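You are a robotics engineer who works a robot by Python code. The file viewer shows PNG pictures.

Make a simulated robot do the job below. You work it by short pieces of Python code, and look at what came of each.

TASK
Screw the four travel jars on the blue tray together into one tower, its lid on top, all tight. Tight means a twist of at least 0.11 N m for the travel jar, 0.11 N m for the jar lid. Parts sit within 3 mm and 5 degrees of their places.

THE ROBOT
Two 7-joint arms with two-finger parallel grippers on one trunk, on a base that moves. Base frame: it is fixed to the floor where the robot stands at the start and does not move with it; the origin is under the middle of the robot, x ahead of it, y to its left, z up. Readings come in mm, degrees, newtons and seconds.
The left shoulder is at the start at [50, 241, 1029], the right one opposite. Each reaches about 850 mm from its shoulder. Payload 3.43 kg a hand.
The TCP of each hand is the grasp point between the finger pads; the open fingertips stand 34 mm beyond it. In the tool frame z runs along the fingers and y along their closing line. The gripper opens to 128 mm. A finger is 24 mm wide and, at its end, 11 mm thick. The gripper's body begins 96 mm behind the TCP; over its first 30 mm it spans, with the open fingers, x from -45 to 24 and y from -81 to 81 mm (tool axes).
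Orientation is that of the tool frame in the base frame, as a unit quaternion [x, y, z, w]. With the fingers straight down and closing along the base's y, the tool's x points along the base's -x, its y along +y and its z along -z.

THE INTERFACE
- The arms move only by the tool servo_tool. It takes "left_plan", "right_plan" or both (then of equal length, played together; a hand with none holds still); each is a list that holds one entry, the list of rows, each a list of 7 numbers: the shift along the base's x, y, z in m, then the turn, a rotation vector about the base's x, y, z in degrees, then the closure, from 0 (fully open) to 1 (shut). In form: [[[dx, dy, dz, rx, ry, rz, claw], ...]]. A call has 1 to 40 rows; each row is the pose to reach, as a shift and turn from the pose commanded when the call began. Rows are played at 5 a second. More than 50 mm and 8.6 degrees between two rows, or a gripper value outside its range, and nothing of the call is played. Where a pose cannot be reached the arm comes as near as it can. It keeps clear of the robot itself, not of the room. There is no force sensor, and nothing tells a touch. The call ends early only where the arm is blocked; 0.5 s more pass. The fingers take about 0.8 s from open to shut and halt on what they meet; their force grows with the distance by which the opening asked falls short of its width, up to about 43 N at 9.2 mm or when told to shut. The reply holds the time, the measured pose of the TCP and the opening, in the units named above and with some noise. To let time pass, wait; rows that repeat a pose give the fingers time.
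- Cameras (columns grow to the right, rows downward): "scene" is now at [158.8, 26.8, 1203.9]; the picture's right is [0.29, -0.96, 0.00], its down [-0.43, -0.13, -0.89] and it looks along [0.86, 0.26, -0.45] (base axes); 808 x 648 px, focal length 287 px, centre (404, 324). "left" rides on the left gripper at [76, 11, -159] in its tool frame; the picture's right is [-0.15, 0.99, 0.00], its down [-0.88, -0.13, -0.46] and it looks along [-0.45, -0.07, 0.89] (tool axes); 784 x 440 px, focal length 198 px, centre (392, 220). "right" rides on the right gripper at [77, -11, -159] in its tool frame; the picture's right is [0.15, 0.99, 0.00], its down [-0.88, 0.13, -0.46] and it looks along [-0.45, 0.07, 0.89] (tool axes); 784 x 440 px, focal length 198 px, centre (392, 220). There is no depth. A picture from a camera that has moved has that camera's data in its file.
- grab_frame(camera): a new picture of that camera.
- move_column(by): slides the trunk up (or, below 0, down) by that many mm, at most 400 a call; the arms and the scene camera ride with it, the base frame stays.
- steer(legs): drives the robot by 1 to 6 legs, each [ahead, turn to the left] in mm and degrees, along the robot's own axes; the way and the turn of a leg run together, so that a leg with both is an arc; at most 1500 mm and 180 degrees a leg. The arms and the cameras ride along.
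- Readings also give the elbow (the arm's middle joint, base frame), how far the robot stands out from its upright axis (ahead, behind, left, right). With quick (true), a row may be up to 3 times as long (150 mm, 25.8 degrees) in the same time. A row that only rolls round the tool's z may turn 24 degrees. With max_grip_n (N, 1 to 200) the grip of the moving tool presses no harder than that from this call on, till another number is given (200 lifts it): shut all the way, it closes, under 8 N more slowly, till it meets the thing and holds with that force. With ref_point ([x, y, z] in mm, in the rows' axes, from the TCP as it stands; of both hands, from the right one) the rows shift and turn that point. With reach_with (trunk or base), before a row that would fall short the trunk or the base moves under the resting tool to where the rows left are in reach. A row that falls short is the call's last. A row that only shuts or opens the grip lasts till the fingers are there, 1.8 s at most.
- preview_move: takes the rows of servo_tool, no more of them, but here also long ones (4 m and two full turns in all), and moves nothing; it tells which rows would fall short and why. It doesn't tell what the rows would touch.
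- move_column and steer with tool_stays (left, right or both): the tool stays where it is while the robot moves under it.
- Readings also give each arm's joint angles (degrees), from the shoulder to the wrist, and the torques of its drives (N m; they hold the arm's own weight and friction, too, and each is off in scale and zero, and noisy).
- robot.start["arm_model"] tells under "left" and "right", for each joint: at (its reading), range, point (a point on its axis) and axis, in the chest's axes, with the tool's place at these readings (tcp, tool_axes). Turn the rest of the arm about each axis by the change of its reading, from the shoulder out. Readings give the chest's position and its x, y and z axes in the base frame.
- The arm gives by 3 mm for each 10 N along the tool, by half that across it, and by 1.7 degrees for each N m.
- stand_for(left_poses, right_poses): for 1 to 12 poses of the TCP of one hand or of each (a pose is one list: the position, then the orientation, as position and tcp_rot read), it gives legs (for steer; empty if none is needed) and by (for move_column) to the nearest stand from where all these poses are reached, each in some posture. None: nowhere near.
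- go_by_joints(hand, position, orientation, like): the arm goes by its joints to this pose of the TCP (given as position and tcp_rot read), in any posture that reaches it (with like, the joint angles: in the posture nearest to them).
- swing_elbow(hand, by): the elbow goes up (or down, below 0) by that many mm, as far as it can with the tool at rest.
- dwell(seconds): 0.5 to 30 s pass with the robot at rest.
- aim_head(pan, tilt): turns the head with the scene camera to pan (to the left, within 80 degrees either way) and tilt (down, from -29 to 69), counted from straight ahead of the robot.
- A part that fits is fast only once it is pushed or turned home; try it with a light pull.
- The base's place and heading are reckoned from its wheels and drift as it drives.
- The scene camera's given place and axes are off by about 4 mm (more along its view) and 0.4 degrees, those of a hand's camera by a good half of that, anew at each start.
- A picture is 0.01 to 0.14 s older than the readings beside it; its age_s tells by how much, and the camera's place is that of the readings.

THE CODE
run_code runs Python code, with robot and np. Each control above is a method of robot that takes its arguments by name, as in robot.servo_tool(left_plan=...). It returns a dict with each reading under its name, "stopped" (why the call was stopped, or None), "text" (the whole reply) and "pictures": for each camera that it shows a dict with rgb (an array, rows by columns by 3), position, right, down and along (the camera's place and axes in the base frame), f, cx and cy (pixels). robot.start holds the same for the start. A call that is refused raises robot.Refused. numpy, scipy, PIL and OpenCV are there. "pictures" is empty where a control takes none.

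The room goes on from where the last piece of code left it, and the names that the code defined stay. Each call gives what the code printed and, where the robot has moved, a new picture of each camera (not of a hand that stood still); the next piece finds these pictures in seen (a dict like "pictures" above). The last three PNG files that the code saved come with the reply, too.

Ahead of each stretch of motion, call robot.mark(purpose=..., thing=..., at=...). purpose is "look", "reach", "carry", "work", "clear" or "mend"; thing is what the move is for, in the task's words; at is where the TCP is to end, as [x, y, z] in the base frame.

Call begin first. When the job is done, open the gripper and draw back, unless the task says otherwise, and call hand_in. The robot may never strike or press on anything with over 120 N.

Request:
begin()

```text
The code runs in /workdir/runs/start0.
time_s: 0.0
left_position: [422.6, 311.6, 1024.0]
left_tcp_rot: [-0.001, 1.0, 0.0, 0.001]
left_grip_width: 127.9
left_joint angles: [-24.3, 135.1, 40.3, 94.2, -49.3, 93.1, -149.3]
left_joint torques: [8.0, 4.91, 6.84, -1.72, 0.17, -0.08, 0.07]
left_elbow: [158.8, 451.2, 1229.8]
right_position: [372.0, -7.0, 1102.9]
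right_tcp_rot: [0.0, 1.0, 0.0, 0.0]
right_grip_width: 127.8
right_joint angles: [123.1, 8.2, -74.1, 76.1, -60.1, 115.2, -100.6]
right_joint torques: [15.41, 2.77, 5.03, -3.19, 0.08, 0.01, -0.02]
right_elbow: [306.3, -264.6, 1201.4]
trunk travel left (down, up): [-200.0, 201.0]
robot x, y, heading: [2.5, 0.8, 0.1]
stands out: [470.0, 280.0, 525.0, 333.0]
chest position: [-0.7, -0.4, 1028.5]
chest axes: [[1.0, 0.0, 0.0], [0.0, 1.0, 0.0], [0.0, 0.0, 1.0]]
head pan, tilt: [16.8, 26.6]
at 0 s; pictures: scene, right, left
```

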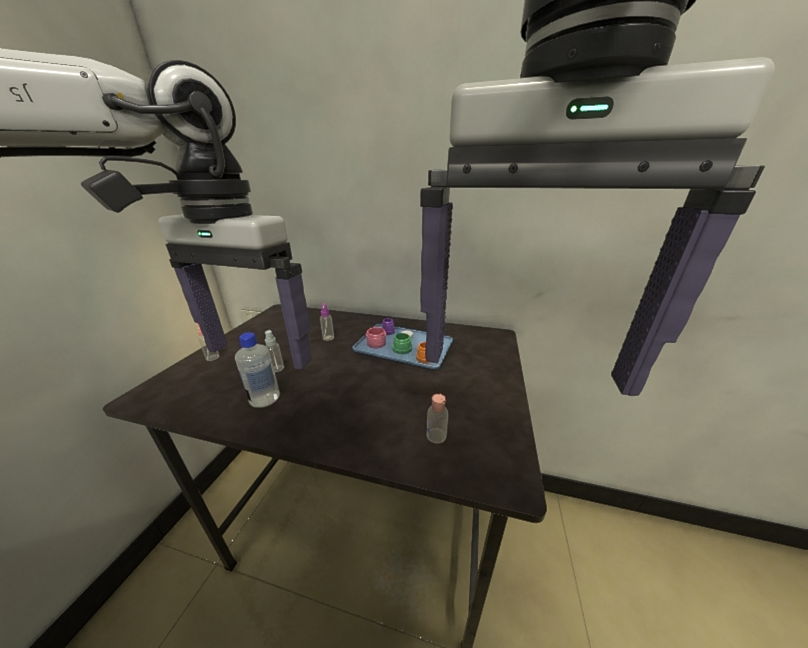

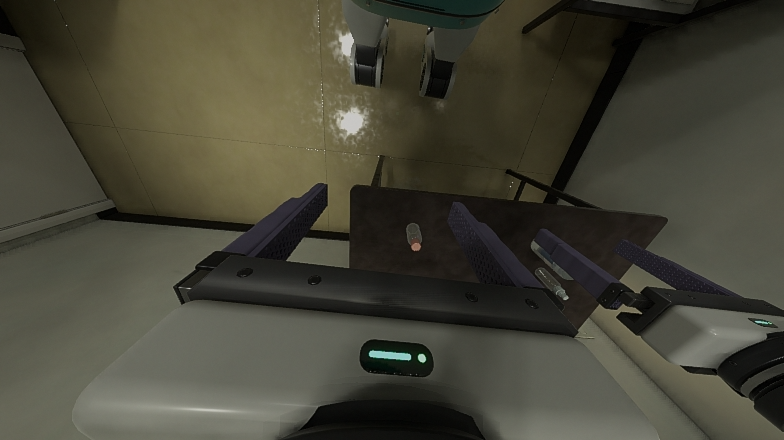

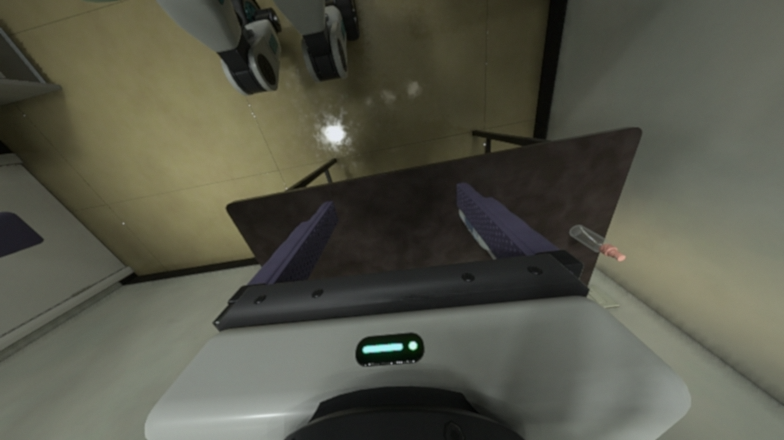

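```python
import numpy as np, cv2
from PIL import Image
s=robot.start
for k,v in s.items():
    if k not in('pictures',): print(k, v)
for c,p in s['pictures'].items():
    print(c,{k:v for k,v in p.items() if k!='rgb'})
im=s['pictures']['scene']['rgb']
Image.fromarray(im[295:385,335:475]).resize((1260,810),Image.BICUBIC).save('a.png')
```

```text
stopped None
text time_s: 0.0
left_position: [422.6, 311.6, 1024.0]
left_tcp_rot: [-0.001, 1.0, 0.0, 0.001]
left_grip_width: 127.9
left_joint angles: [-24.3, 135.1, 40.3, 94.2, -49.3, 93.1, -149.3]
left_joint torques: [8.0, 4.91, 6.84, -1.72, 0.17, -0.08, 0.07]
left_elbow: [158.8, 451.2, 1229.8]
right_position: [372.0, -7.0, 1102.9]
right_tcp_rot: [0.0, 1.0, 0.0, 0.0]
right_grip_width: 127.8
right_joint angles: [123.1, 8.2, -74.1, 76.1, -60.1, 115.2, -100.6]
right_joint torques: [15.41, 2.77, 5.03, -3.19, 0.08, 0.01, -0.02]
right_elbow: [306.3, -264.6, 1201.4]
trunk travel left (down, up): [-200.0, 201.0]
robot x, y, heading: [2.5, 0.8, 0.1]
stands out: [470.0, 280.0, 525.0, 333.0]
chest position: [-0.7, -0.4, 1028.5]
chest axes: [[1.0, 0.0, 0.0], [0.0, 1.0, 0.0], [0.0, 0.0, 1.0]]
head pan, tilt: [16.8, 26.6]
time_s 0.0
left_position [422.6, 311.6, 1024.0]
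left_tcp_rot [-0.001, 1.0, 0.0, 0.001]
left_grip_width 127.9
left_joint angles [-24.3, 135.1, 40.3, 94.2, -49.3, 93.1, -149.3]
left_joint torques [8.0, 4.91, 6.84, -1.72, 0.17, -0.08, 0.07]
left_elbow [158.8, 451.2, 1229.8]
right_position [372.0, -7.0, 1102.9]
right_tcp_rot [0.0, 1.0, 0.0, 0.0]
right_grip_width 127.8
right_joint angles [123.1, 8.2, -74.1, 76.1, -60.1, 115.2, -100.6]
right_joint torques [15.41, 2.77, 5.03, -3.19, 0.08, 0.01, -0.02]
right_elbow [306.3, -264.6, 1201.4]
trunk travel left (down, up) [-200.0, 201.0]
robot x, y, heading [2.5, 0.8, 0.1]
stands out [470.0, 280.0, 525.0, 333.0]
chest position [-0.7, -0.4, 1028.5]
chest axes [[1.0, 0.0, 0.0], [0.0, 1.0, 0.0], [0.0, 0.0, 1.0]]
head pan, tilt [16.8, 26.6]
arm_model {'left': {'at': [-24.33, 135.14, 40.33, 94.23, -49.28, 93.08, -149.27], 'range': [[-66.0, 170.0], [-23.0, 147.0], [-147.0, 147.0], [2.0, 144.0], [-164.0, 164.0], [-115.0, 115.0], [-172.0, 172.0]], 'point': [[50.0, 176.8, 0.0], [50.0, 241.2, 0.0], [77.2, 306.8, 60.1], [158.2, 450.6, 202.3], [247.7, 415.1, 220.5], [422.9, 311.2, 231.5], [423.0, 311.2, 176.5]], 'axis': [[0.0, -1.0, 0.0], [0.9112, 0.0, -0.4119], [-0.292, -0.7054, -0.6459], [0.3682, 0.5403, -0.7566], [-0.8588, 0.5095, -0.0541], [0.5102, 0.86, 0.0003], [-0.0005, -0.0001, 1.0]], 'slides': [False, False, False, False, False, False, False], 'tcp': [423.0, 311.2, -4.5], 'tool_axes': [[-1.0, -0.0009, -0.0005], [-0.0009, 1.0, 0.0001], [0.0005, 0.0001, -1.0]]}, 'right': {'at': [123.08, 8.22, -74.09, 76.11, -60.11, 115.16, -100.58], 'range': [[-66.0, 170.0], [-23.0, 147.0], [-147.0, 147.0], [2.0, 144.0], [-164.0, 164.0], [-115.0, 115.0], [-172.0, 172.0]], 'point': [[50.0, -176.7, 0.0], [50.0, -241.1, 0.0], [127.1, -254.4, 50.2], [306.4, -266.4, 173.5], [338.6, -188.4, 223.4], [372.4, -6.9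, 310.2], [372.4, -6.9, 255.2]], 'axis': [[0.0, -1.0, 0.0], [0.5458, 0.0, -0.8379], [0.8293, -0.143, 0.5402], [-0.5577, -0.2714, 0.7844], [0.1656, 0.8897, 0.4255], [-0.9831, 0.1832, -0.0003], [0.0004, 0.0003, -1.0]], 'slides': [False, False, False, False, False, False, False], 'tcp': [372.5, -6.8, 74.2], 'tool_axes': [[-1.0, -0.0004, -0.0004], [-0.0004, 1.0, 0.0003], [0.0004, 0.0003, -1.0]]}}
scene {'position': array([ 158.8,   26.8, 1203.9]), 'right': array([ 0.2896, -0.9572,  0.    ]), 'down': array([-0.4291, -0.1298, -0.8939]), 'along': array([ 0.8556,  0.2588, -0.4483]), 'f': 287.2, 'cx': 404.0, 'cy': 324.0, 'age_s': 0.036}
right {'position': array([ 296.7,  -18.5, 1261.8]), 'right': array([-0.1465,  0.9892,  0.001 ]), 'down': array([0.8804, 0.1299, 0.4561]), 'along': array([ 0.451 ,  0.0677, -0.8899]), 'f': 197.8, 'cx': 392.0, 'cy': 220.0, 'age_s': 0.047}
left {'position': array([ 346.8,  321.7, 1183.6]), 'right': array([ 1.442e-01,  9.896e-01, -1.000e-04]), 'down': array([ 0.8802, -0.1283,  0.4568]), 'along': array([ 0.4521, -0.066 , -0.8895]), 'f': 197.8, 'cx': 392.0, 'cy': 220.0, 'age_s': 0.032}
at 0 s; pictures: a.png
```

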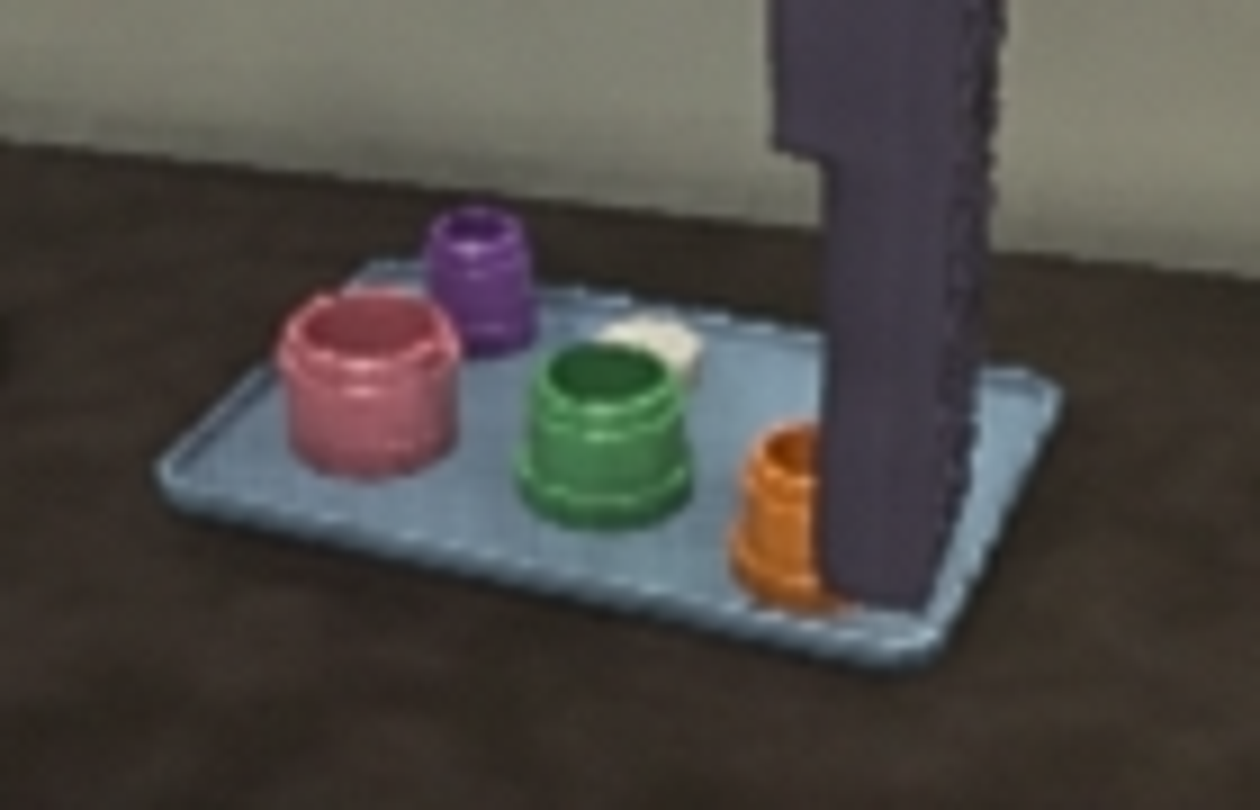

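```python
from scipy.spatial.transform import Rotation as R
def ray(p,u,v):
    d=np.array(p['along'])+np.array(p['right'])*(u-p['cx'])/p['f']+np.array(p['down'])*(v-p['cy'])/p['f']
    return np.array(p['position'],float), d/np.linalg.norm(d)
def tri(obs):
    A=np.zeros((3,3));b=np.zeros(3)
    rs=[ray(*o) for o in obs]
    for o,d in rs:
        M=np.eye(3)-np.outer(d,d);A+=M;b+=M@o
    x=np.linalg.solve(A,b)
    return x,[float(np.linalg.norm(np.cross(x-o,d))) for o,d in rs]
def onz(p,u,v,z):
    o,d=ray(p,u,v);return o+d*(z-o[2])/d[2]
def proj(p,X):
    X=np.asarray(X,float)-np.array(p['position'])
    z=X@np.array(p['along'])
    return np.stack([p['cx']+p['f']*(X@np.array(p['right']))/z,p['cy']+p['f']*(X@np.array(p['down']))/z],-1)
def crop(p,x0,y0,x1,y1,k,name,gamma=1.0):
    im=p['rgb'][y0:y1,x0:x1]
    if gamma!=1: im=(255*(im/255.)**gamma).astype(np.uint8)
    Image.fromarray(im).resize(((x1-x0)*k,(y1-y0)*k),Image.BICUBIC).save(name)
P0=s['pictures']
S,Rr,L=P0['scene'],P0['right'],P0['left']
print(tri([(S,543,518),(Rr,352,187),(L,228,206)]))
print(tri([(S,105,410),(Rr,666,218),(L,640,129)]))
print('bottle top',tri([(S,438.5,397),(Rr,416.5,246)]))
print('left bottle top',tri([(S,197,324),(L,624,258)]))
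crop(S,80,280,560,540,3,'a.png',0.7)
```

```text
(array([ 477.26752151, -103.7696287 ,  734.35651914]), [2.8598959241380078, 1.984998061593849, 1.8122892921788967])
(array([438.43725828, 825.62309631, 735.09786233]), [1.2216787974902947, 1.9587484439833294, 1.4830585882558742])
bottle top (array([570.26200184,  85.01555673, 848.08296104]), [0.16231257978023653, 0.16231257978030134])
left bottle top (array([661.90917389, 756.26961675, 858.904511  ]), [4.81341478623833, 4.813414786238278])
at 0 s; pictures: a.png
```

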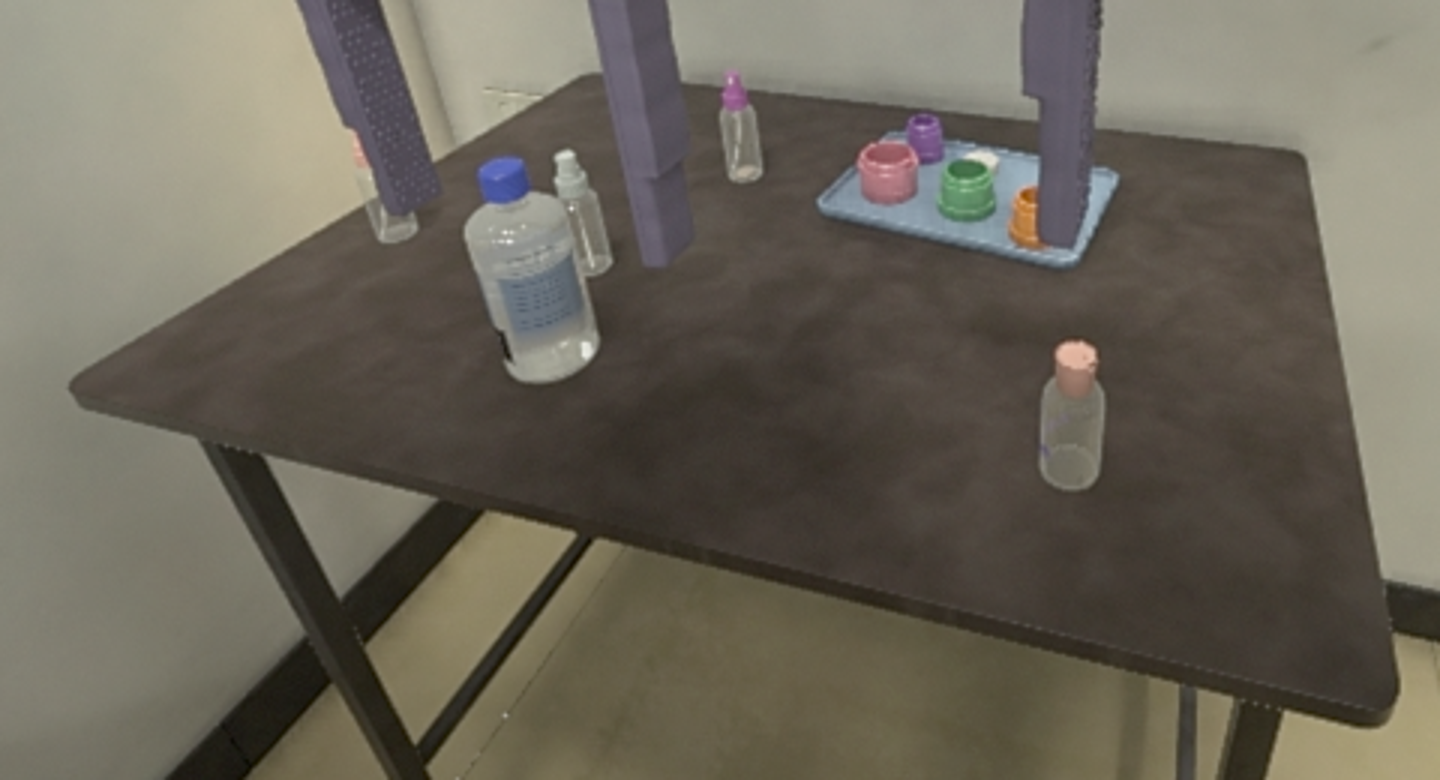

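```python
for z in (735,745):
  print(z)
  for n,(u,v) in dict(nr=(545,513),nl=(103,408),fr=(515,331),fl=(275,304),tray_nl=(352.5,347),tray_nr=(438,367),tray_fr=(453,338),tray_fl=(376,324),
    pink=(376.3,343.5),green=(402.2,349),orange=(425,358),purple=(388.5,332),lid=(407,336),b1=(437,437),big=(264,397),spray=(277,367),purpb=(328,337),leftb=(212,356)).items():
    print('  ',n,onz(S,u,v,z).round())
```

```text
735
   nr [ 482. -107.  735.]
   nl [441. 835. 735.]
   fr [1113.  -87.  735.]
   fl [1076.  874.  735.]
   tray_nl [853. 406. 735.]
   tray_nr [824. 128. 735.]
   tray_fr [1002.  112.  735.]
   tray_fl [1024.  395.  735.]
   pink [894. 342. 735.]
   green [886. 253. 735.]
   orange [858. 174. 735.]
   purple [979. 331. 735.]
   lid [971. 262. 735.]
   b1 [581.  84. 735.]
   big [579. 507. 735.]
   spray [693. 561. 735.]
   purpb [887. 512. 735.]
   leftb [684. 784. 735.]
745
   nr [ 476. -104.  745.]
   nl [435. 818. 745.]
   fr [1093.  -85.  745.]
   fl [1057.  856.  745.]
   tray_nl [838. 398. 745.]
   tray_nr [810. 126. 745.]
   tray_fr [984. 110. 745.]
   tray_fl [1006.  387.  745.]
   pink [879. 335. 745.]
   green [871. 248. 745.]
   orange [843. 170. 745.]
   purple [962. 324. 745.]
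   lid [953. 257. 745.]
   b1 [572.  83. 745.]
   big [570. 497. 745.]
   spray [682. 549. 745.]
   purpb [872. 502. 745.]
   leftb [673. 767. 745.]
at 0 s; pictures: none, as the robot has not moved
```

```python
crop(Rr,300,0,560,200,4,'a.png',0.6)
crop(L,60,0,400,220,4,'b.png',0.6)
print('wall base', onz(S,548,492,0), onz(S,807,567,0), onz(S,40,640,0), onz(S,235,455,0))
print('legs', onz(S,230,568,0), onz(S,468,645,0))
dn=[0,1,0,0]
for poses in ([[886,338,790]+dn],[[886,338,790]+dn,[970,328,765]+dn,[850,172,765]+dn,[886,338,900]+dn]):
    print(robot.stand_for(right_poses=poses))
    print(robot.stand_for(left_poses=poses))
```

```text
wall base [1088.25528639 -341.4388385     0.        ] [ 1057.16204241 -1166.64734647     0.        ] [ 172.61335534 1144.35686802    0.        ] [ 847.16685313 1099.64942292    0.        ]
legs [473.38644213 752.92646935   0.        ] [525.22218291 -56.02691883   0.        ]
{'stopped': None, 'text': 'legs: [[0.0, 45.0], [318.2, 0.0], [0.0, 15.0]]\nby: 0.0', 'legs': [[0.0, 45.0], [318.2, 0.0], [0.0, 15.0]], 'by': 0.0, 'pictures': {}}
{'stopped': None, 'text': 'legs: [[0.0, 33.7], [270.4, 0.0], [0.0, -63.7]]\nby: 0.0', 'legs': [[0.0, 33.7], [270.4, 0.0], [0.0, -63.7]], 'by': 0.0, 'pictures': {}}
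{'stopped': None, 'text': 'legs: [[0.0, 53.1], [375.0, 0.0], [0.0, 6.9]]\nby: 0.0', 'legs': [[0.0, 53.1], [375.0, 0.0], [0.0, 6.9]], 'by': 0.0, 'pictures': {}}
{'stopped': None, 'text': 'legs: [[0.0, 33.7], [270.4, 0.0], [0.0, -93.7]]\nby: 0.0', 'legs': [[0.0, 33.7], [270.4, 0.0], [0.0, -93.7]], 'by': 0.0, 'pictures': {}}
at 0 s; pictures: scene, a.png, b.png
```

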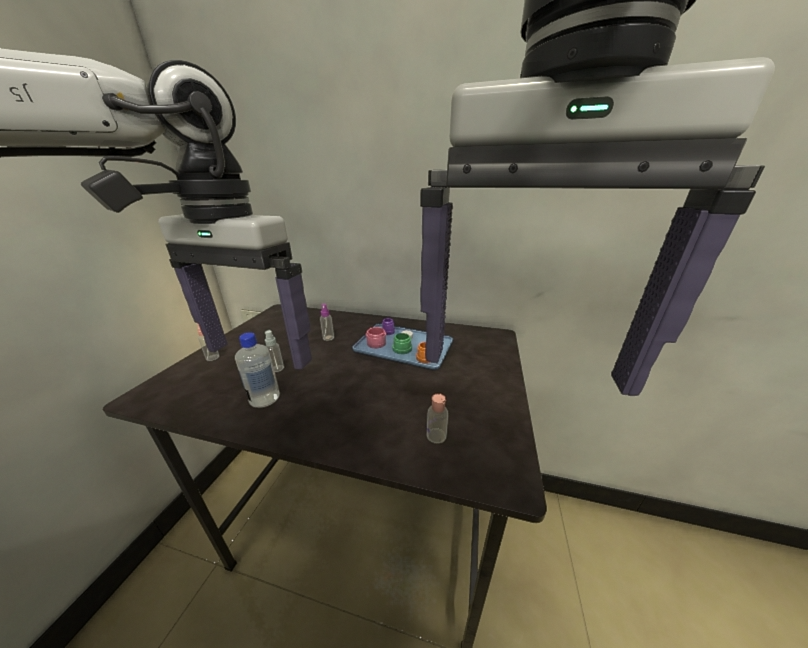

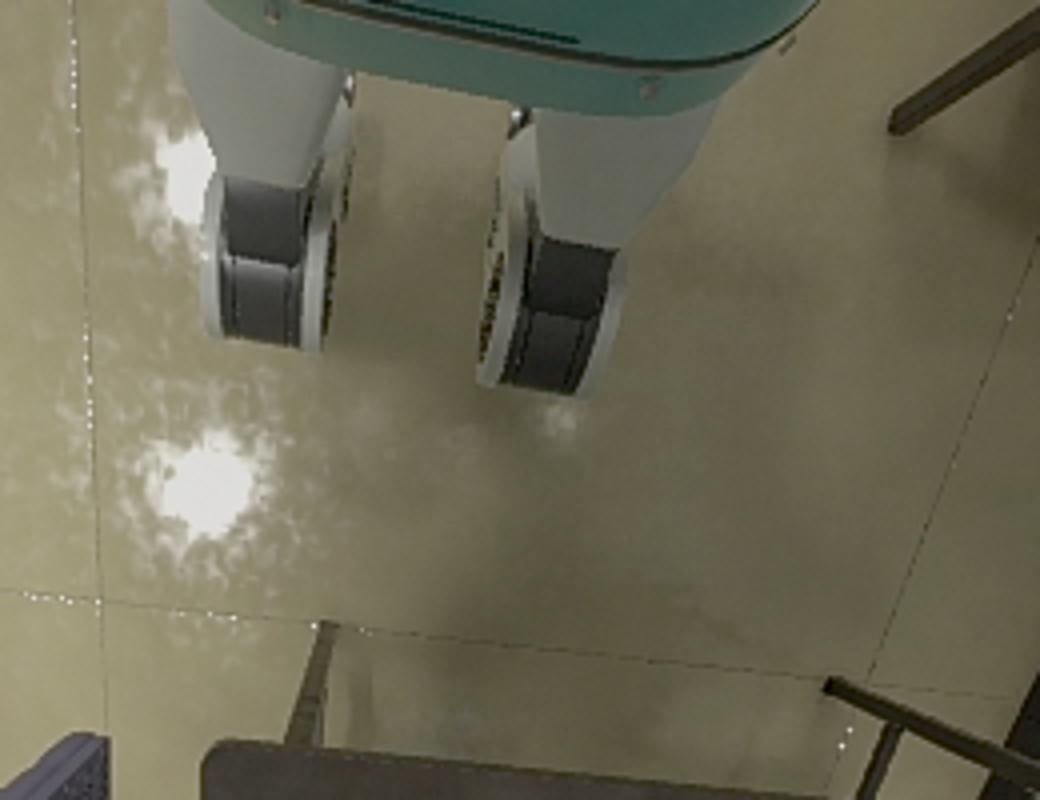

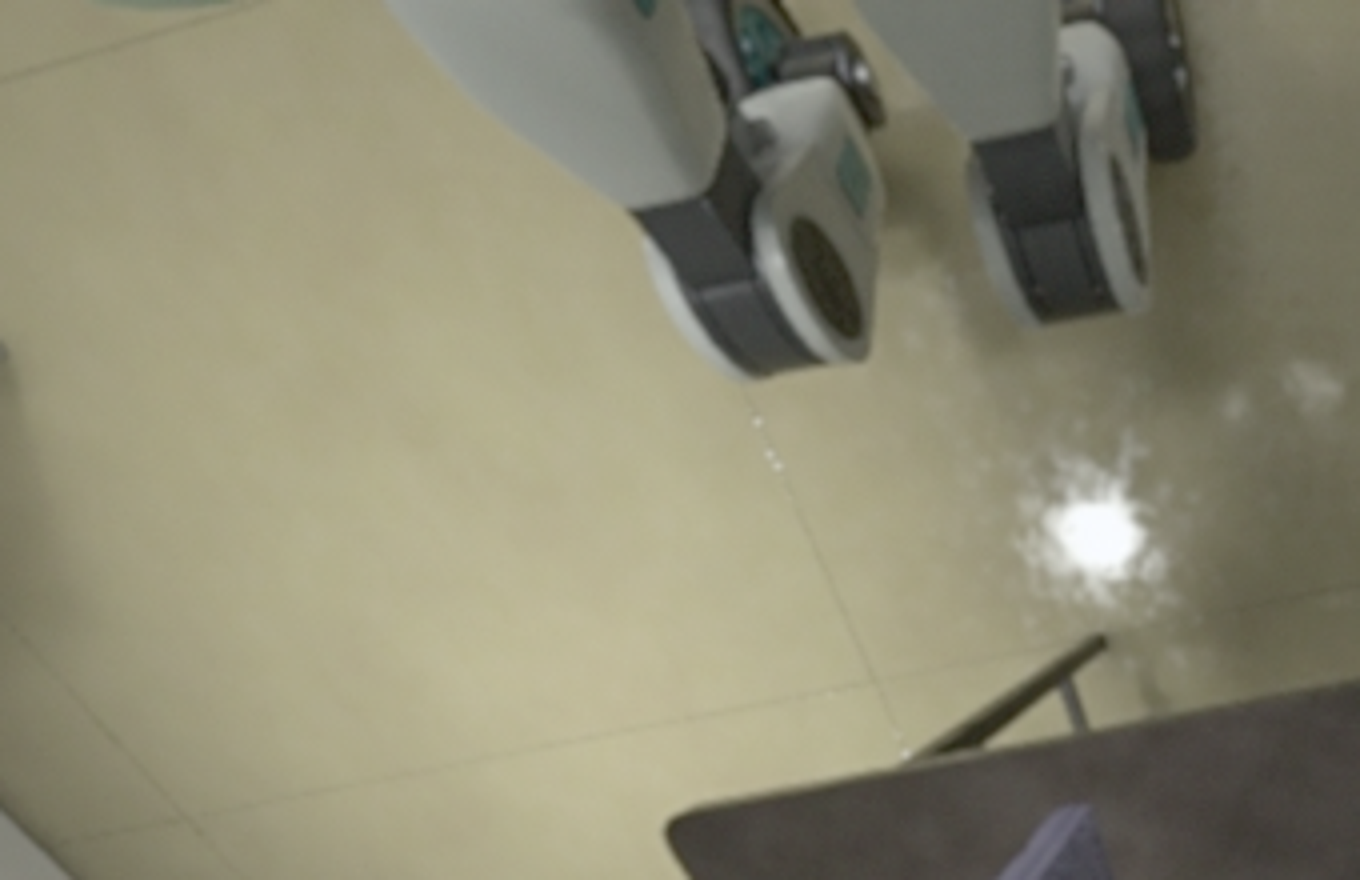

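```python
print('rknee',tri([(Rr,366.2,64.2),(L,243.7,72)]))
print('lknee',tri([(Rr,440.5,78.5),(L,322,55.5)]))
print('rknee thigh end',tri([(Rr,366.2,45.5),(L,227.5,51)]))
for z in (600,700,750,800,850,900):
    print(z,'belly',onz(Rr,435,27,z).round(),onz(Rr,462,28,z).round(),onz(Rr,368,10,z).round(), 'L',onz(L,100,2,z).round())
for z in (300,400,500):
    print(z,'knee front',onz(Rr,366,87,z).round(),onz(L,260,93,z).round())
dn=[0,1,0,0]
for y in (0,100,200,300,400,500):
  for x in (700,800,880,970):
    print(x,y,robot.stand_for(right_poses=[[x,y,780]+dn])['text'].replace('\n',' '))
```

```text
rknee (array([ 144.38973244, -131.7891783 ,  399.09348369]), [1.9245731718904362, 1.9245731718904604])
lknee (array([146.13591961, 133.49319215, 412.01923534]), [0.49592313919722886, 0.4959231391972413])
rknee thigh end (array([ 102.69199566, -130.26208415,  441.43931643]), [0.5921235346280077, 0.5921235346280314])
600 belly [ 79.  59. 600.] [ 70. 126. 600.] [  72. -110.  600.] L [  41. -259.  600.]
700 belly [112.  47. 700.] [105. 104. 700.] [106. -96. 700.] L [  93. -159.  700.]
750 belly [128.  41. 750.] [122.  94. 750.] [123. -89. 750.] L [ 119. -110.  750.]
800 belly [145.  35. 800.] [139.  83. 800.] [140. -82. 800.] L [146. -60. 800.]
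850 belly [161.  30. 850.] [156.  72. 850.] [157. -76. 850.] L [172. -10. 850.]
900 belly [177.  24. 900.] [173.  61. 900.] [174. -69. 900.] L [198.  40. 900.]
300 knee front [ 199. -139.  300.] [ 190. -159.  300.]
400 knee front [ 209. -126.  400.] [ 208. -105.  400.]
500 knee front [ 219. -114.  500.] [226. -51. 500.]
700 0 legs: [[0.0, 33.7], [270.4, 0.0], [0.0, -33.7]] by: 0.0
800 0 legs: [[0.0, 36.9], [375.0, 0.0], [0.0, -36.9]] by: 0.0
880 0 legs: [[0.0, 33.7], [270.4, 0.0], [0.0, -3.7]] by: 0.0
970 0 legs: [[0.0, 33.7], [270.4, 0.0], [0.0, 26.3]] by: 0.0
700 100 legs: [[0.0, 33.7], [270.4, 0.0], [0.0, -33.7]] by: 0.0
800 100 legs: [[0.0, 36.9], [375.0, 0.0], [0.0, -36.9]] by: 0.0
880 100 legs: [[0.0, 45.0], [318.2, 0.0], [0.0, -15.0]] by: 0.0
970 100 legs: [[0.0, 33.7], [270.4, 0.0], [0.0, 26.3]] by: 0.0
700 200 legs: [[0.0, 45.0], [318.2, 0.0], [0.0, -45.0]] by: 0.0
800 200 legs: [[0.0, 45.0], [424.3, 0.0], [0.0, -45.0]] by: 0.0
880 200 legs: [[0.0, 59.0], [437.3, 0.0], [0.0, -29.0]] by: 0.0
970 200 legs: [[0.0, 45.0], [318.2, 0.0], [0.0, 15.0]] by: 0.0
700 300 legs: [[0.0, 36.9], [375.0, 0.0], [0.0, -36.9]] by: 0.0
800 300 legs: [[0.0, 51.3], [480.2, 0.0], [0.0, -51.3]] by: 0.0
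880 300 legs: [[0.0, 33.7], [270.4, 0.0], [0.0, 26.3]] by: 0.0
970 300 legs: [[0.0, 53.1], [375.0, 0.0], [0.0, 6.9]] by: 0.0
700 400 legs: [[0.0, 45.0], [424.3, 0.0], [0.0, -45.0]] by: 0.0
800 400 legs: [[0.0, 56.3], [540.8, 0.0], [0.0, -56.3]] by: 0.0
880 400 legs: [[0.0, 45.0], [318.2, 0.0], [0.0, 15.0]] by: 0.0
970 400 legs: [[0.0, 53.1], [375.0, 0.0], [0.0, 36.9]] by: 0.0
700 500 legs: [[0.0, 56.3], [540.8, 0.0], [0.0, -56.3]] by: 0.0
800 500 legs: [[0.0, 63.4], [503.1, 0.0], [0.0, -33.4]] by: 0.0
880 500 legs: [[0.0, 59.0], [437.3, 0.0], [0.0, 1.0]] by: -100.0
970 500 legs: [[0.0, 59.0], [437.3, 0.0], [0.0, 31.0]] by: 0.0
at 0 s; pictures: scene
```

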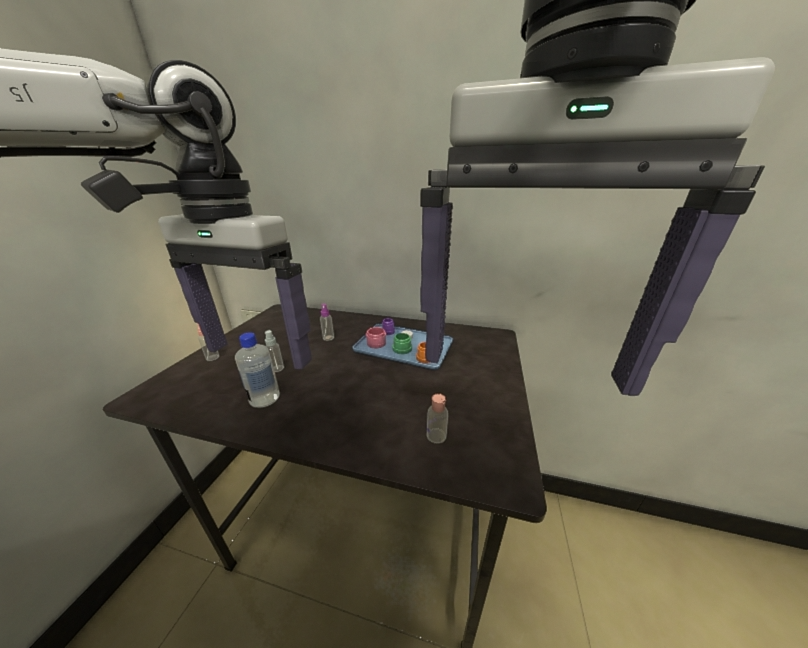

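```python
for z in (740,780):
  print(z,[tuple(onz(Rr,u,v,z)[:2].round()) for u,v in [(352,0),(365,10),(390,19),(435,27),(462,28),(480,24),(497,10),(505,0)]])
print('other table leg',onz(Rr,524,31,0), onz(Rr,617,45,0))
ZT=750
for n,(u,v) in dict(nr=(545,513),nl=(103,408),fr=(515,331),fl=(275,304),e1=(200,433),e2=(300,458),e3=(400,482),e4=(500,506),tray_nl=(352.5,347),tray_nr=(438,367),tray_fr=(453,338),tray_fl=(376,324),
    pink=(376.3,343.5),green=(402.2,349),orange=(425,358),purple=(388.5,332),lid=(407,336),b1=(437,435),big=(264,397),spray=(277,367),purpb=(328,337),leftb=(212,356)).items():
    print('  ',n,onz(S,u,v,ZT).round())
def height_at(p,u,v,xy):
    o,d=ray(p,u,v);t=(np.array(xy)-o[:2])@d[:2]/(d[:2]@d[:2]);return (o+t*d).round()
print(height_at(S,248,337,(565,492)),height_at(S,268.5,332,(676,543)),height_at(S,324,305,(865,497)),height_at(S,376,332,(871,331)))
AM=s['arm_model']
def fk(hand,q,allp=False):
    m=AM[hand];Rm=np.eye(3);t=np.zeros(3);pts=[];axs=[]
    for i in range(7):
        p=np.array(m['point'][i]);a=np.array(m['axis'][i]);a=a/np.linalg.norm(a)
        pts.append(Rm@p+t);axs.append(Rm@a)
        Ri=R.from_rotvec(a*np.radians(q[i]-m['at'][i])).as_matrix()
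        t=Rm@(p-Ri@p)+t;Rm=Rm@Ri
    P=Rm@np.array(m['tcp'])+t;O=Rm@np.array(m['tool_axes']).T
    return (P,O,np.array(pts),np.array(axs)) if allp else (P,O)
for e in (2,10,20,30,40,50):
    q=list(AM['left']['at']);q[3]=e
    P,O,pts,_=fk('left',q,True);print(e,np.linalg.norm(pts[5]-pts[1]))
```

```text
740 [(np.float64(111.0), np.float64(-122.0)), (np.float64(121.0), np.float64(-96.0)), (np.float64(126.0), np.float64(-47.0)), (np.float64(125.0), np.float64(42.0)), (np.float64(118.0), np.float64(96.0)), (np.float64(107.0), np.float64(129.0)), (np.float64(83.0), np.float64(154.0)), (np.float64(68.0), np.float64(164.0))]
780 [(np.float64(125.0), np.float64(-114.0)), (np.float64(134.0), np.float64(-90.0)), (np.float64(139.0), np.float64(-45.0)), (np.float64(138.0), np.float64(38.0)), (np.float64(132.0), np.float64(87.0)), (np.float64(122.0), np.float64(118.0)), (np.float64(100.0), np.float64(141.0)), (np.float64(86.0), np.float64(150.0))]
other table leg [-168.0060344   556.39887353    0.        ] [-186.19553301 1034.06769645    0.        ]
   nr [ 472. -103.  750.]
   nl [432. 810. 750.]
   fr [1083.  -84.  750.]
   fl [1047.  847.  750.]
   e1 [439. 539. 750.]
   e2 [448. 313. 750.]
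   e3 [456. 124. 750.]
   e4 [463. -37. 750.]
   tray_nl [830. 394. 750.]
   tray_nr [803. 125. 750.]
   tray_fr [975. 109. 750.]
   tray_fl [997. 383. 750.]
   pink [871. 332. 750.]
   green [863. 246. 750.]
   orange [835. 169. 750.]
   purple [953. 321. 750.]
   lid [945. 254. 750.]
   b1 [572.  83. 750.]
   big [566. 492. 750.]
   spray [676. 543. 750.]
   purpb [864. 497. 750.]
   leftb [668. 759. 750.]
[566. 491. 910.] [676. 543. 858.] [865. 496. 862.] [871. 331. 791.]
2 610.4896373448703
10 611.0551413767322
20 607.5778050255111
30 599.4777122614632
40 586.8165624510314
50 569.6908030616621
at 0 s; pictures: none, as the robot has not moved
```

```python
from scipy.optimize import fsolve
def simlegs(legs,x=2.5,y=0.8,h=0.1):
    for d,t in legs:
        c=d if abs(t)<1e-6 else d*np.sin(np.radians(t/2))/np.radians(t/2)
        x+=c*np.cos(np.radians(h+t/2));y+=c*np.sin(np.radians(h+t/2));h+=t
    return x,y,h
def mk(v): return [[0,v[0]],[v[1],0],[150,-20.1-v[0]]]
v=fsolve(lambda v:np.array(simlegs(mk(v))[:2])-[265,200],[52,200])
legs=[[round(float(a),1),round(float(b),1)] for a,b in mk(v)];print(legs,simlegs(legs))
robot.mark(purpose="reach",thing="travel jars on the blue tray",at=[766,349,1024])
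r=robot.steer(legs=legs);print(r['text'])
```

```text
[[0.0, 51.5], [205.2, 0.0], [150.0, -71.6]] (np.float64(265.08237002527443), np.float64(199.8498086445612), -19.999999999999993)
time_s: 7.2
left_position: [765.5, 333.2, 1023.0]
left_tcp_rot: [0.178, 0.984, 0.0, 0.0]
left_grip_width: 127.9
left_joint angles: [-24.3, 135.2, 40.3, 94.3, -49.3, 93.0, -149.2]
left_joint torques: [8.47, 4.78, 7.07, -1.79, 0.19, -0.09, 0.05]
left_elbow: [569.5, 555.1, 1229.7]
right_position: [608.4, 55.3, 1102.2]
right_tcp_rot: [0.177, 0.984, 0.0, 0.0]
right_grip_width: 127.8
right_joint angles: [123.0, 8.1, -74.1, 76.0, -60.2, 115.2, -100.6]
right_joint torques: [15.74, 2.54, 5.05, -3.23, 0.06, 0.02, -0.06]
right_elbow: [455.3, -165.3, 1203.4]
trunk travel left (down, up): [-200.0, 201.0]
robot x, y, heading: [261.4, 188.9, -20.2]
stands out: [470.0, 280.0, 525.0, 333.0]
chest position: [261.9, 190.3, 1028.5]
chest axes: [[0.9371, -0.3492, -0.0001], [0.3492, 0.9371, 0.0001], [0.0001, -0.0001, 1.0]]
head pan, tilt: [16.8, 26.6]
at 7 s; pictures: scene, right, left
```

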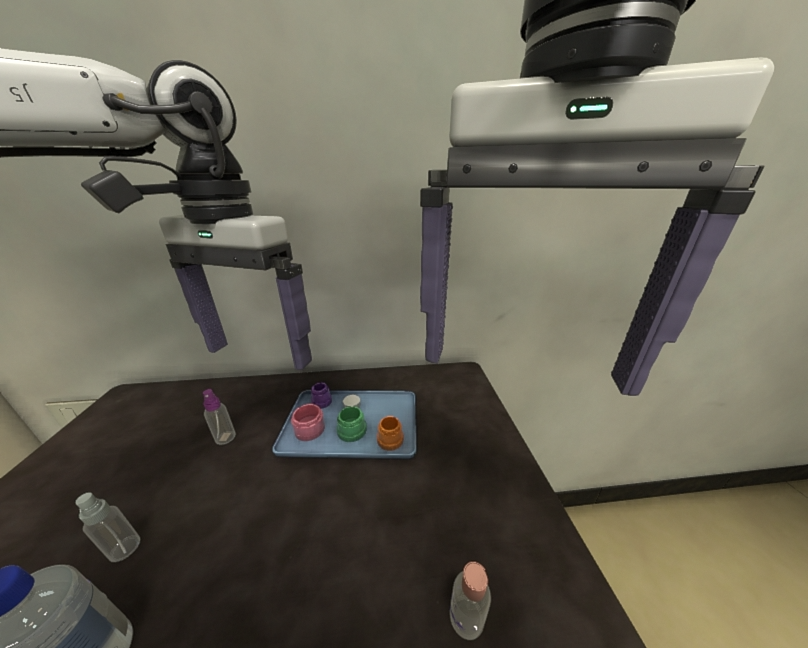

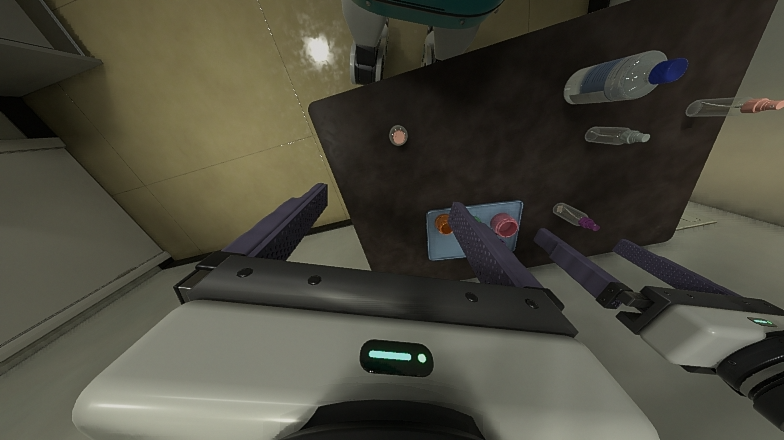

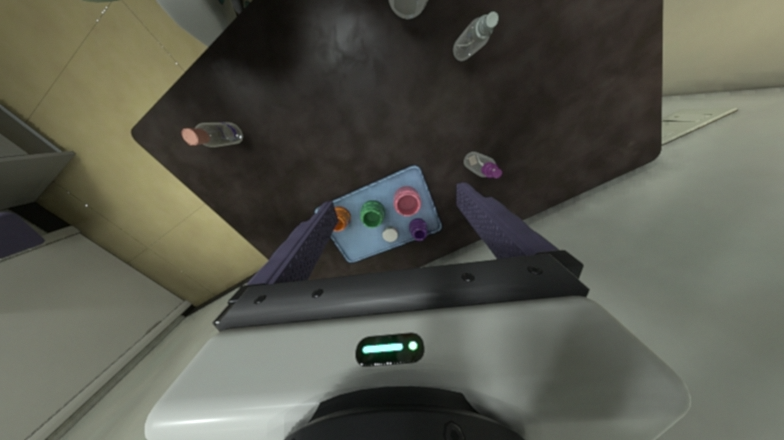

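```python
def avg(cam,n=6):
    ps=[robot.grab_frame(camera=cam)['pictures'][cam] for _ in range(n)]
    p=dict(ps[0]);p['rgb']=np.mean([q['rgb'].astype(float) for q in ps],0).round().astype(np.uint8)
    for k in('position','right','down','along'): p[k]=np.mean([q[k] for q in ps],0)
    p['sd']=np.std([q['position'] for q in ps],0)
    return p
S1,L1,R1=avg('scene'),avg('left'),avg('right')
for p in (S1,L1,R1): print({k:v for k,v in p.items() if k!='rgb'})
crop(S1,265,370,425,470,9,'a.png',0.8)
crop(L1,320,160,450,270,9,'b.png',0.8)
crop(R1,420,190,540,270,10,'c.png',0.7)
```

```text
{'position': array([ 419.7,  159.6, 1203.8]), 'right': array([-6.29e-02, -9.98e-01, -1.00e-04]), 'down': array([-0.4475,  0.0283, -0.8938]), 'along': array([ 0.892 , -0.0561, -0.4484]), 'f': 287.2, 'cx': 404.0, 'cy': 324.0, 'age_s': 0.031, 'sd': array([0., 0., 0.])}
{'position': array([ 698.9,  370.3, 1183. ]), 'right': array([ 4.814e-01,  8.765e-01, -3.000e-04]), 'down': array([ 0.7804, -0.4285,  0.4553]), 'along': array([ 0.3989, -0.2194, -0.8904]), 'f': 197.8, 'cx': 392.0, 'cy': 220.0, 'age_s': 0.028, 'sd': array([0., 0., 0.])}
{'position': array([ 531.9,   68.9, 1262.9]), 'right': array([ 2.066e-01,  9.784e-01, -1.000e-04]), 'down': array([ 0.87  , -0.1837,  0.4576]), 'along': array([ 0.4477, -0.0946, -0.8892]), 'f': 197.8, 'cx': 392.0, 'cy': 220.0, 'age_s': 0.042, 'sd': array([0.00000000e+00, 1.42108547e-14, 2.27373675e-13])}
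at 7 s; pictures: a.png, b.png, c.png
```

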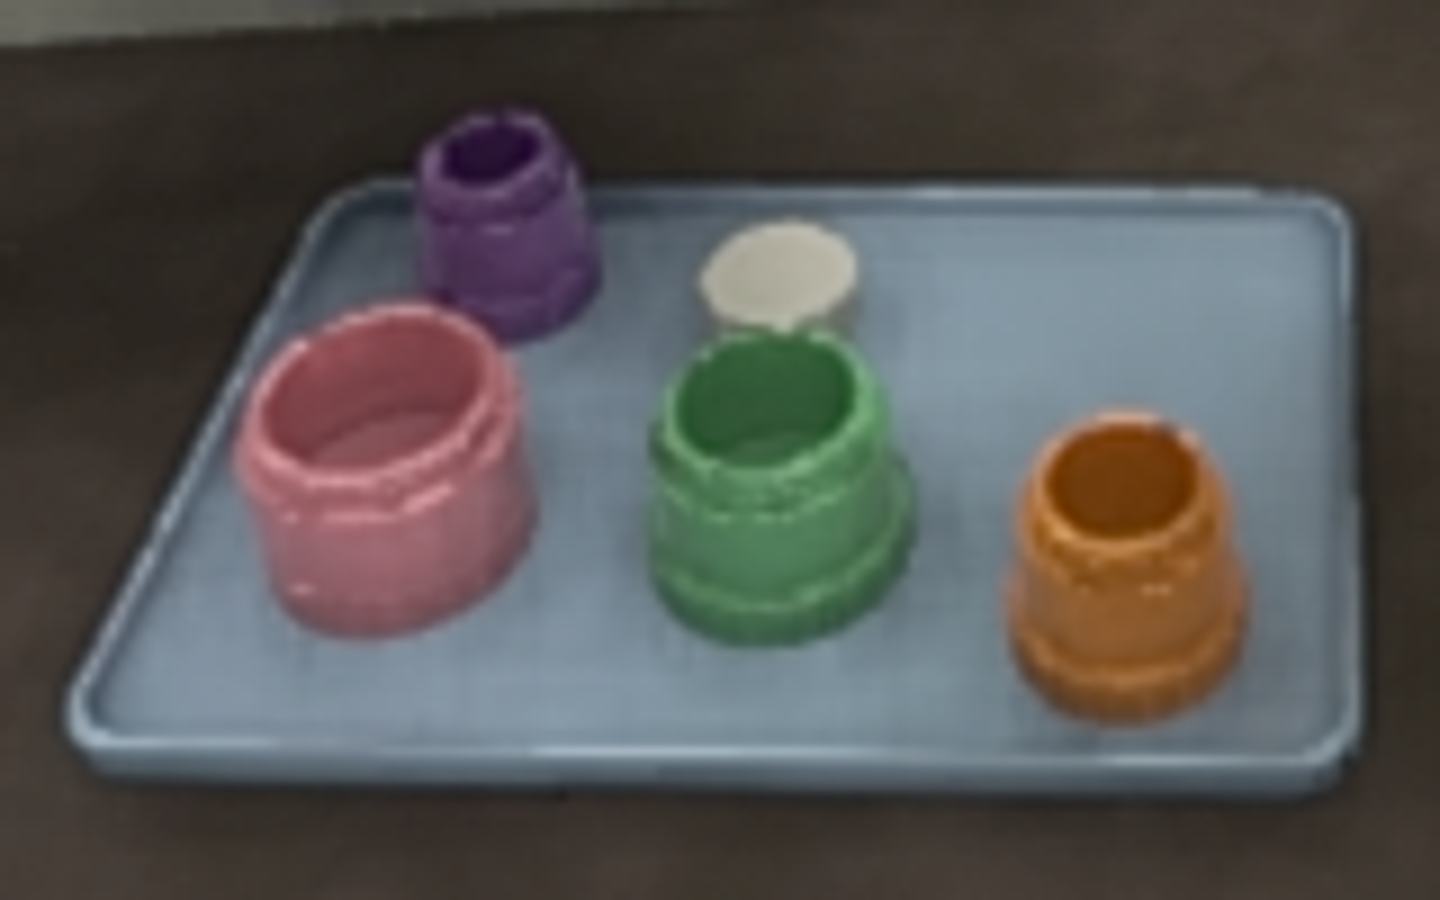

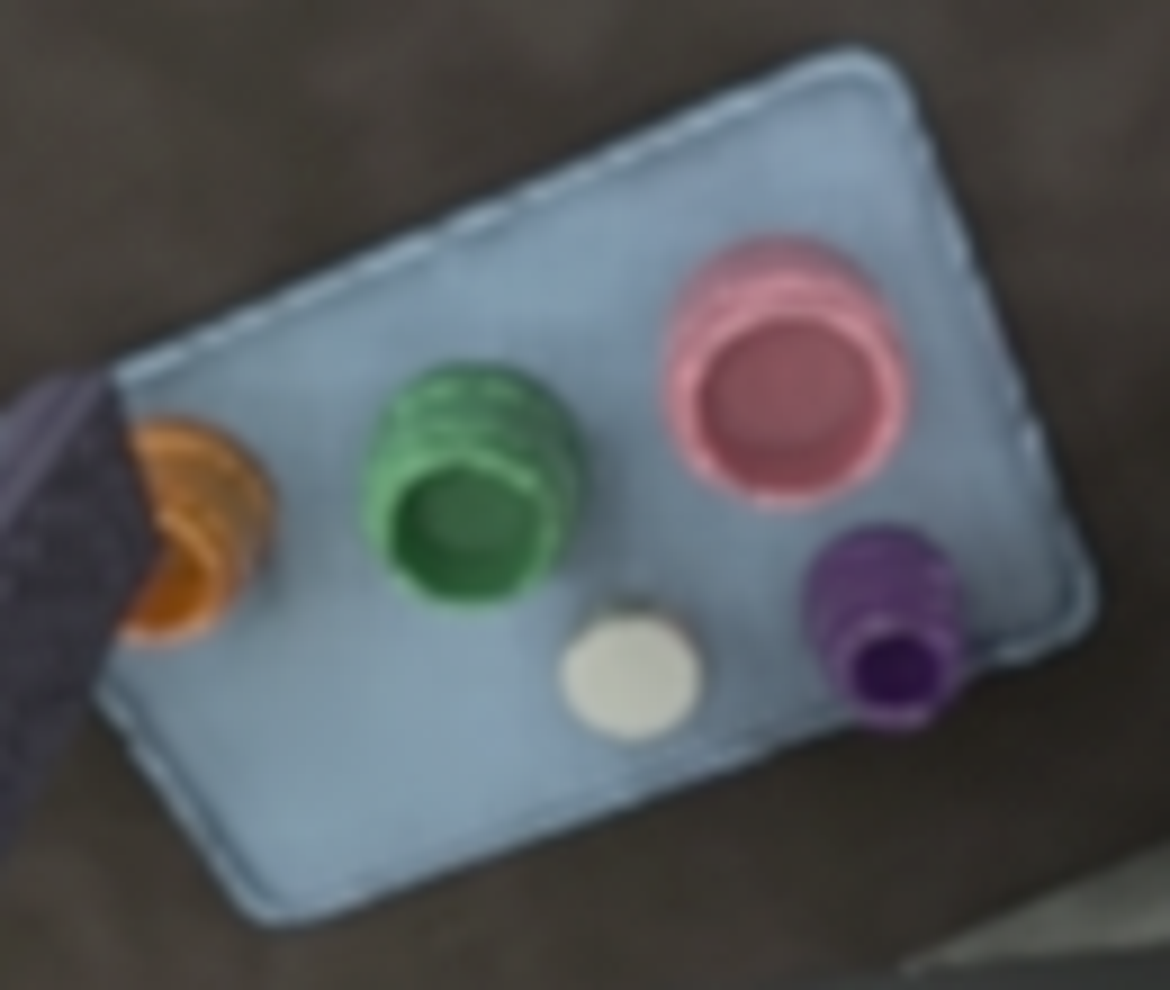

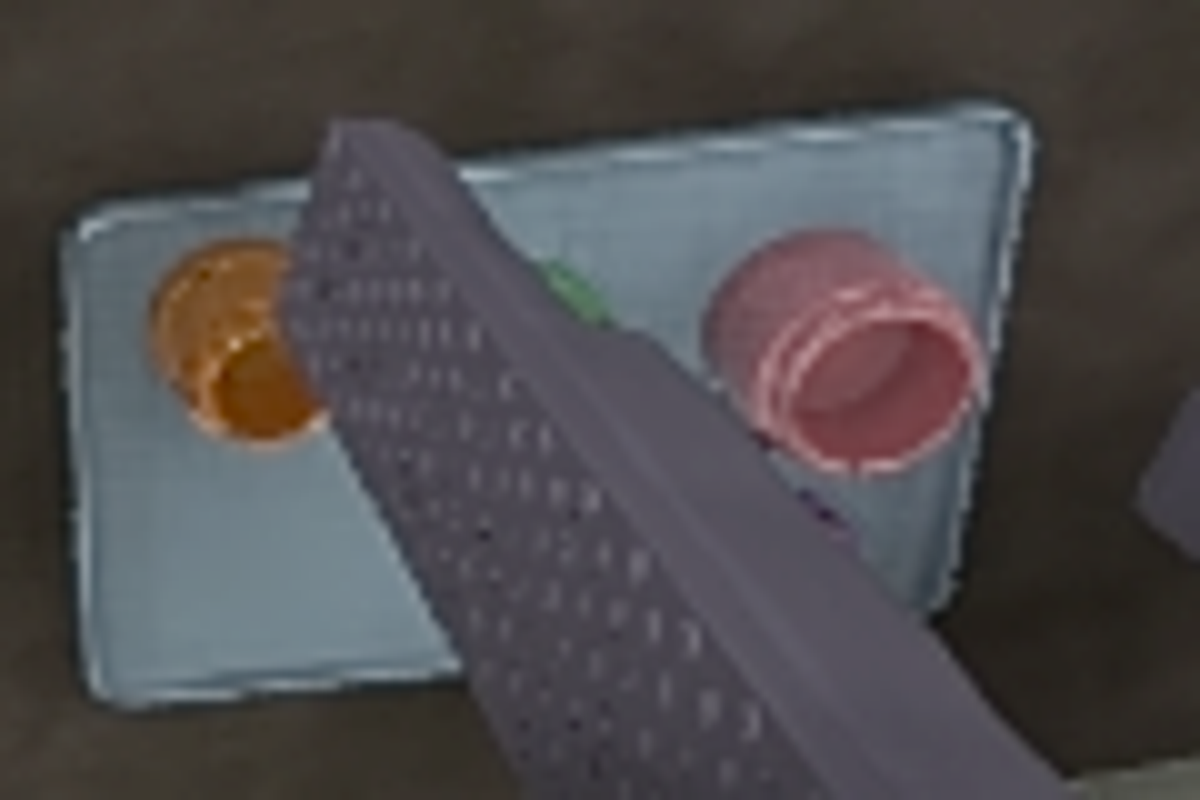

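```python
def cs(x,y): return (S1,265+x/9,370+y/9)
def cl(x,y): return (L1,320+x/9,160+y/9)
def cr(x,y): return (R1,420+x/10,190+y/10)
np.set_printoptions(precision=2,suppress=True,linewidth=150)
print('pink',tri([cs(372,390),cl(790,403)]),tri([cs(372,390),cl(790,403),cr(880,387)]),tri([cl(790,403),cr(880,387)]))
print('green',tri([cs(765,398),cl(467,527)]))
print('purple',tri([cs(490,152),cl(897,670)]))
print('lid',tri([cs(780,273),cl(632,675)]))
print('orange',tri([cs(1122,480),cr(268,390)]))
print('tray nl',tri([cs(80,730),cl(875,62),cr(1015,115)]))
print('tray fr',tri([cs(1335,205),cl(265,908),cr(100,692)]))
def circ(c,r,z,n=90):
    a=np.linspace(0,2*np.pi,n);return np.stack([c[0]+r*np.cos(a),c[1]+r*np.sin(a),np.full(n,z)],1)
def overlay(p,box,k,curves,name=None,gamma=0.8):
    x0,y0,x1,y1=box
    im=(255*(p['rgb'][y0:y1,x0:x1]/255.)**gamma).astype(np.uint8)
    im=np.array(Image.fromarray(im).resize(((x1-x0)*k,(y1-y0)*k),Image.BICUBIC))
    for C in curves:
        uv=(proj(p,C)-[x0,y0])*k
        for q in uv: cv2.circle(im,(int(round(q[0])),int(round(q[1]))),1,(255,255,0),-1)
    if name: Image.fromarray(im).save(name)
    return im
```

```text
pink (array([855.59, 322.69, 796.09]), [1.4169498615582798, 1.416949861558444]) (array([856.81, 322.52, 795.48]), [2.0703267125171605, 0.9937728981024112, 1.4419562672609514]) (array([856.75, 321.5 , 797.04]), [0.5173027880874481, 0.5173027880875722])
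green (array([848.05, 238.08, 795.  ]), [0.4252143548748424, 0.4252143548747111])
purple (array([933.84, 313.24, 796.97]), [0.8190461113683062, 0.8190461113682049])
lid (array([919.12, 244.29, 767.32]), [0.19340499824675902, 0.1934049982467548])
orange (array([834.4 , 161.96, 779.91]), [0.5005359343897511, 0.5005359343896051])
tray nl (array([803.64, 374.66, 756.95]), [1.8497893398802348, 1.4386596066458281, 0.5053084422078219])
tray fr (array([944.  , 105.08, 760.28]), [0.26825351899075983, 2.4305979730909786, 2.508888306443815])
at 7 s; pictures: none, as the robot has not moved
```

```python
print(onz(*cs(1122,480),796), onz(*cr(268,390),796))
J=dict(pink=(856,322.3),green=(848,238),orange=(819.5,161),purple=(933.8,313.2),lid=(919,244.3))
M=dict(pink=[(28.5,751),(28.5,786),(22,796)],green=[(29,751),(29,762),(24.5,786),(18,796)],orange=[(25,751),(25,762),(20.5,786),(14.5,796)],purple=[(21,751),(21,762),(17,786),(11,796)],lid=[(17.5,751),(17.5,767)])
cur=[circ(J[n],r,z,60) for n in J for r,z in M[n]]
overlay(S1,(265,370,425,470),9,cur,'a.png');overlay(L1,(320,160,450,270),9,cur,'b.png');overlay(R1,(420,190,540,270),10,cur,'c.png')
```

```text
[818.26 161.48 796.  ] [824.66 159.28 796.  ]
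at 7 s; pictures: a.png, b.png, c.png
```

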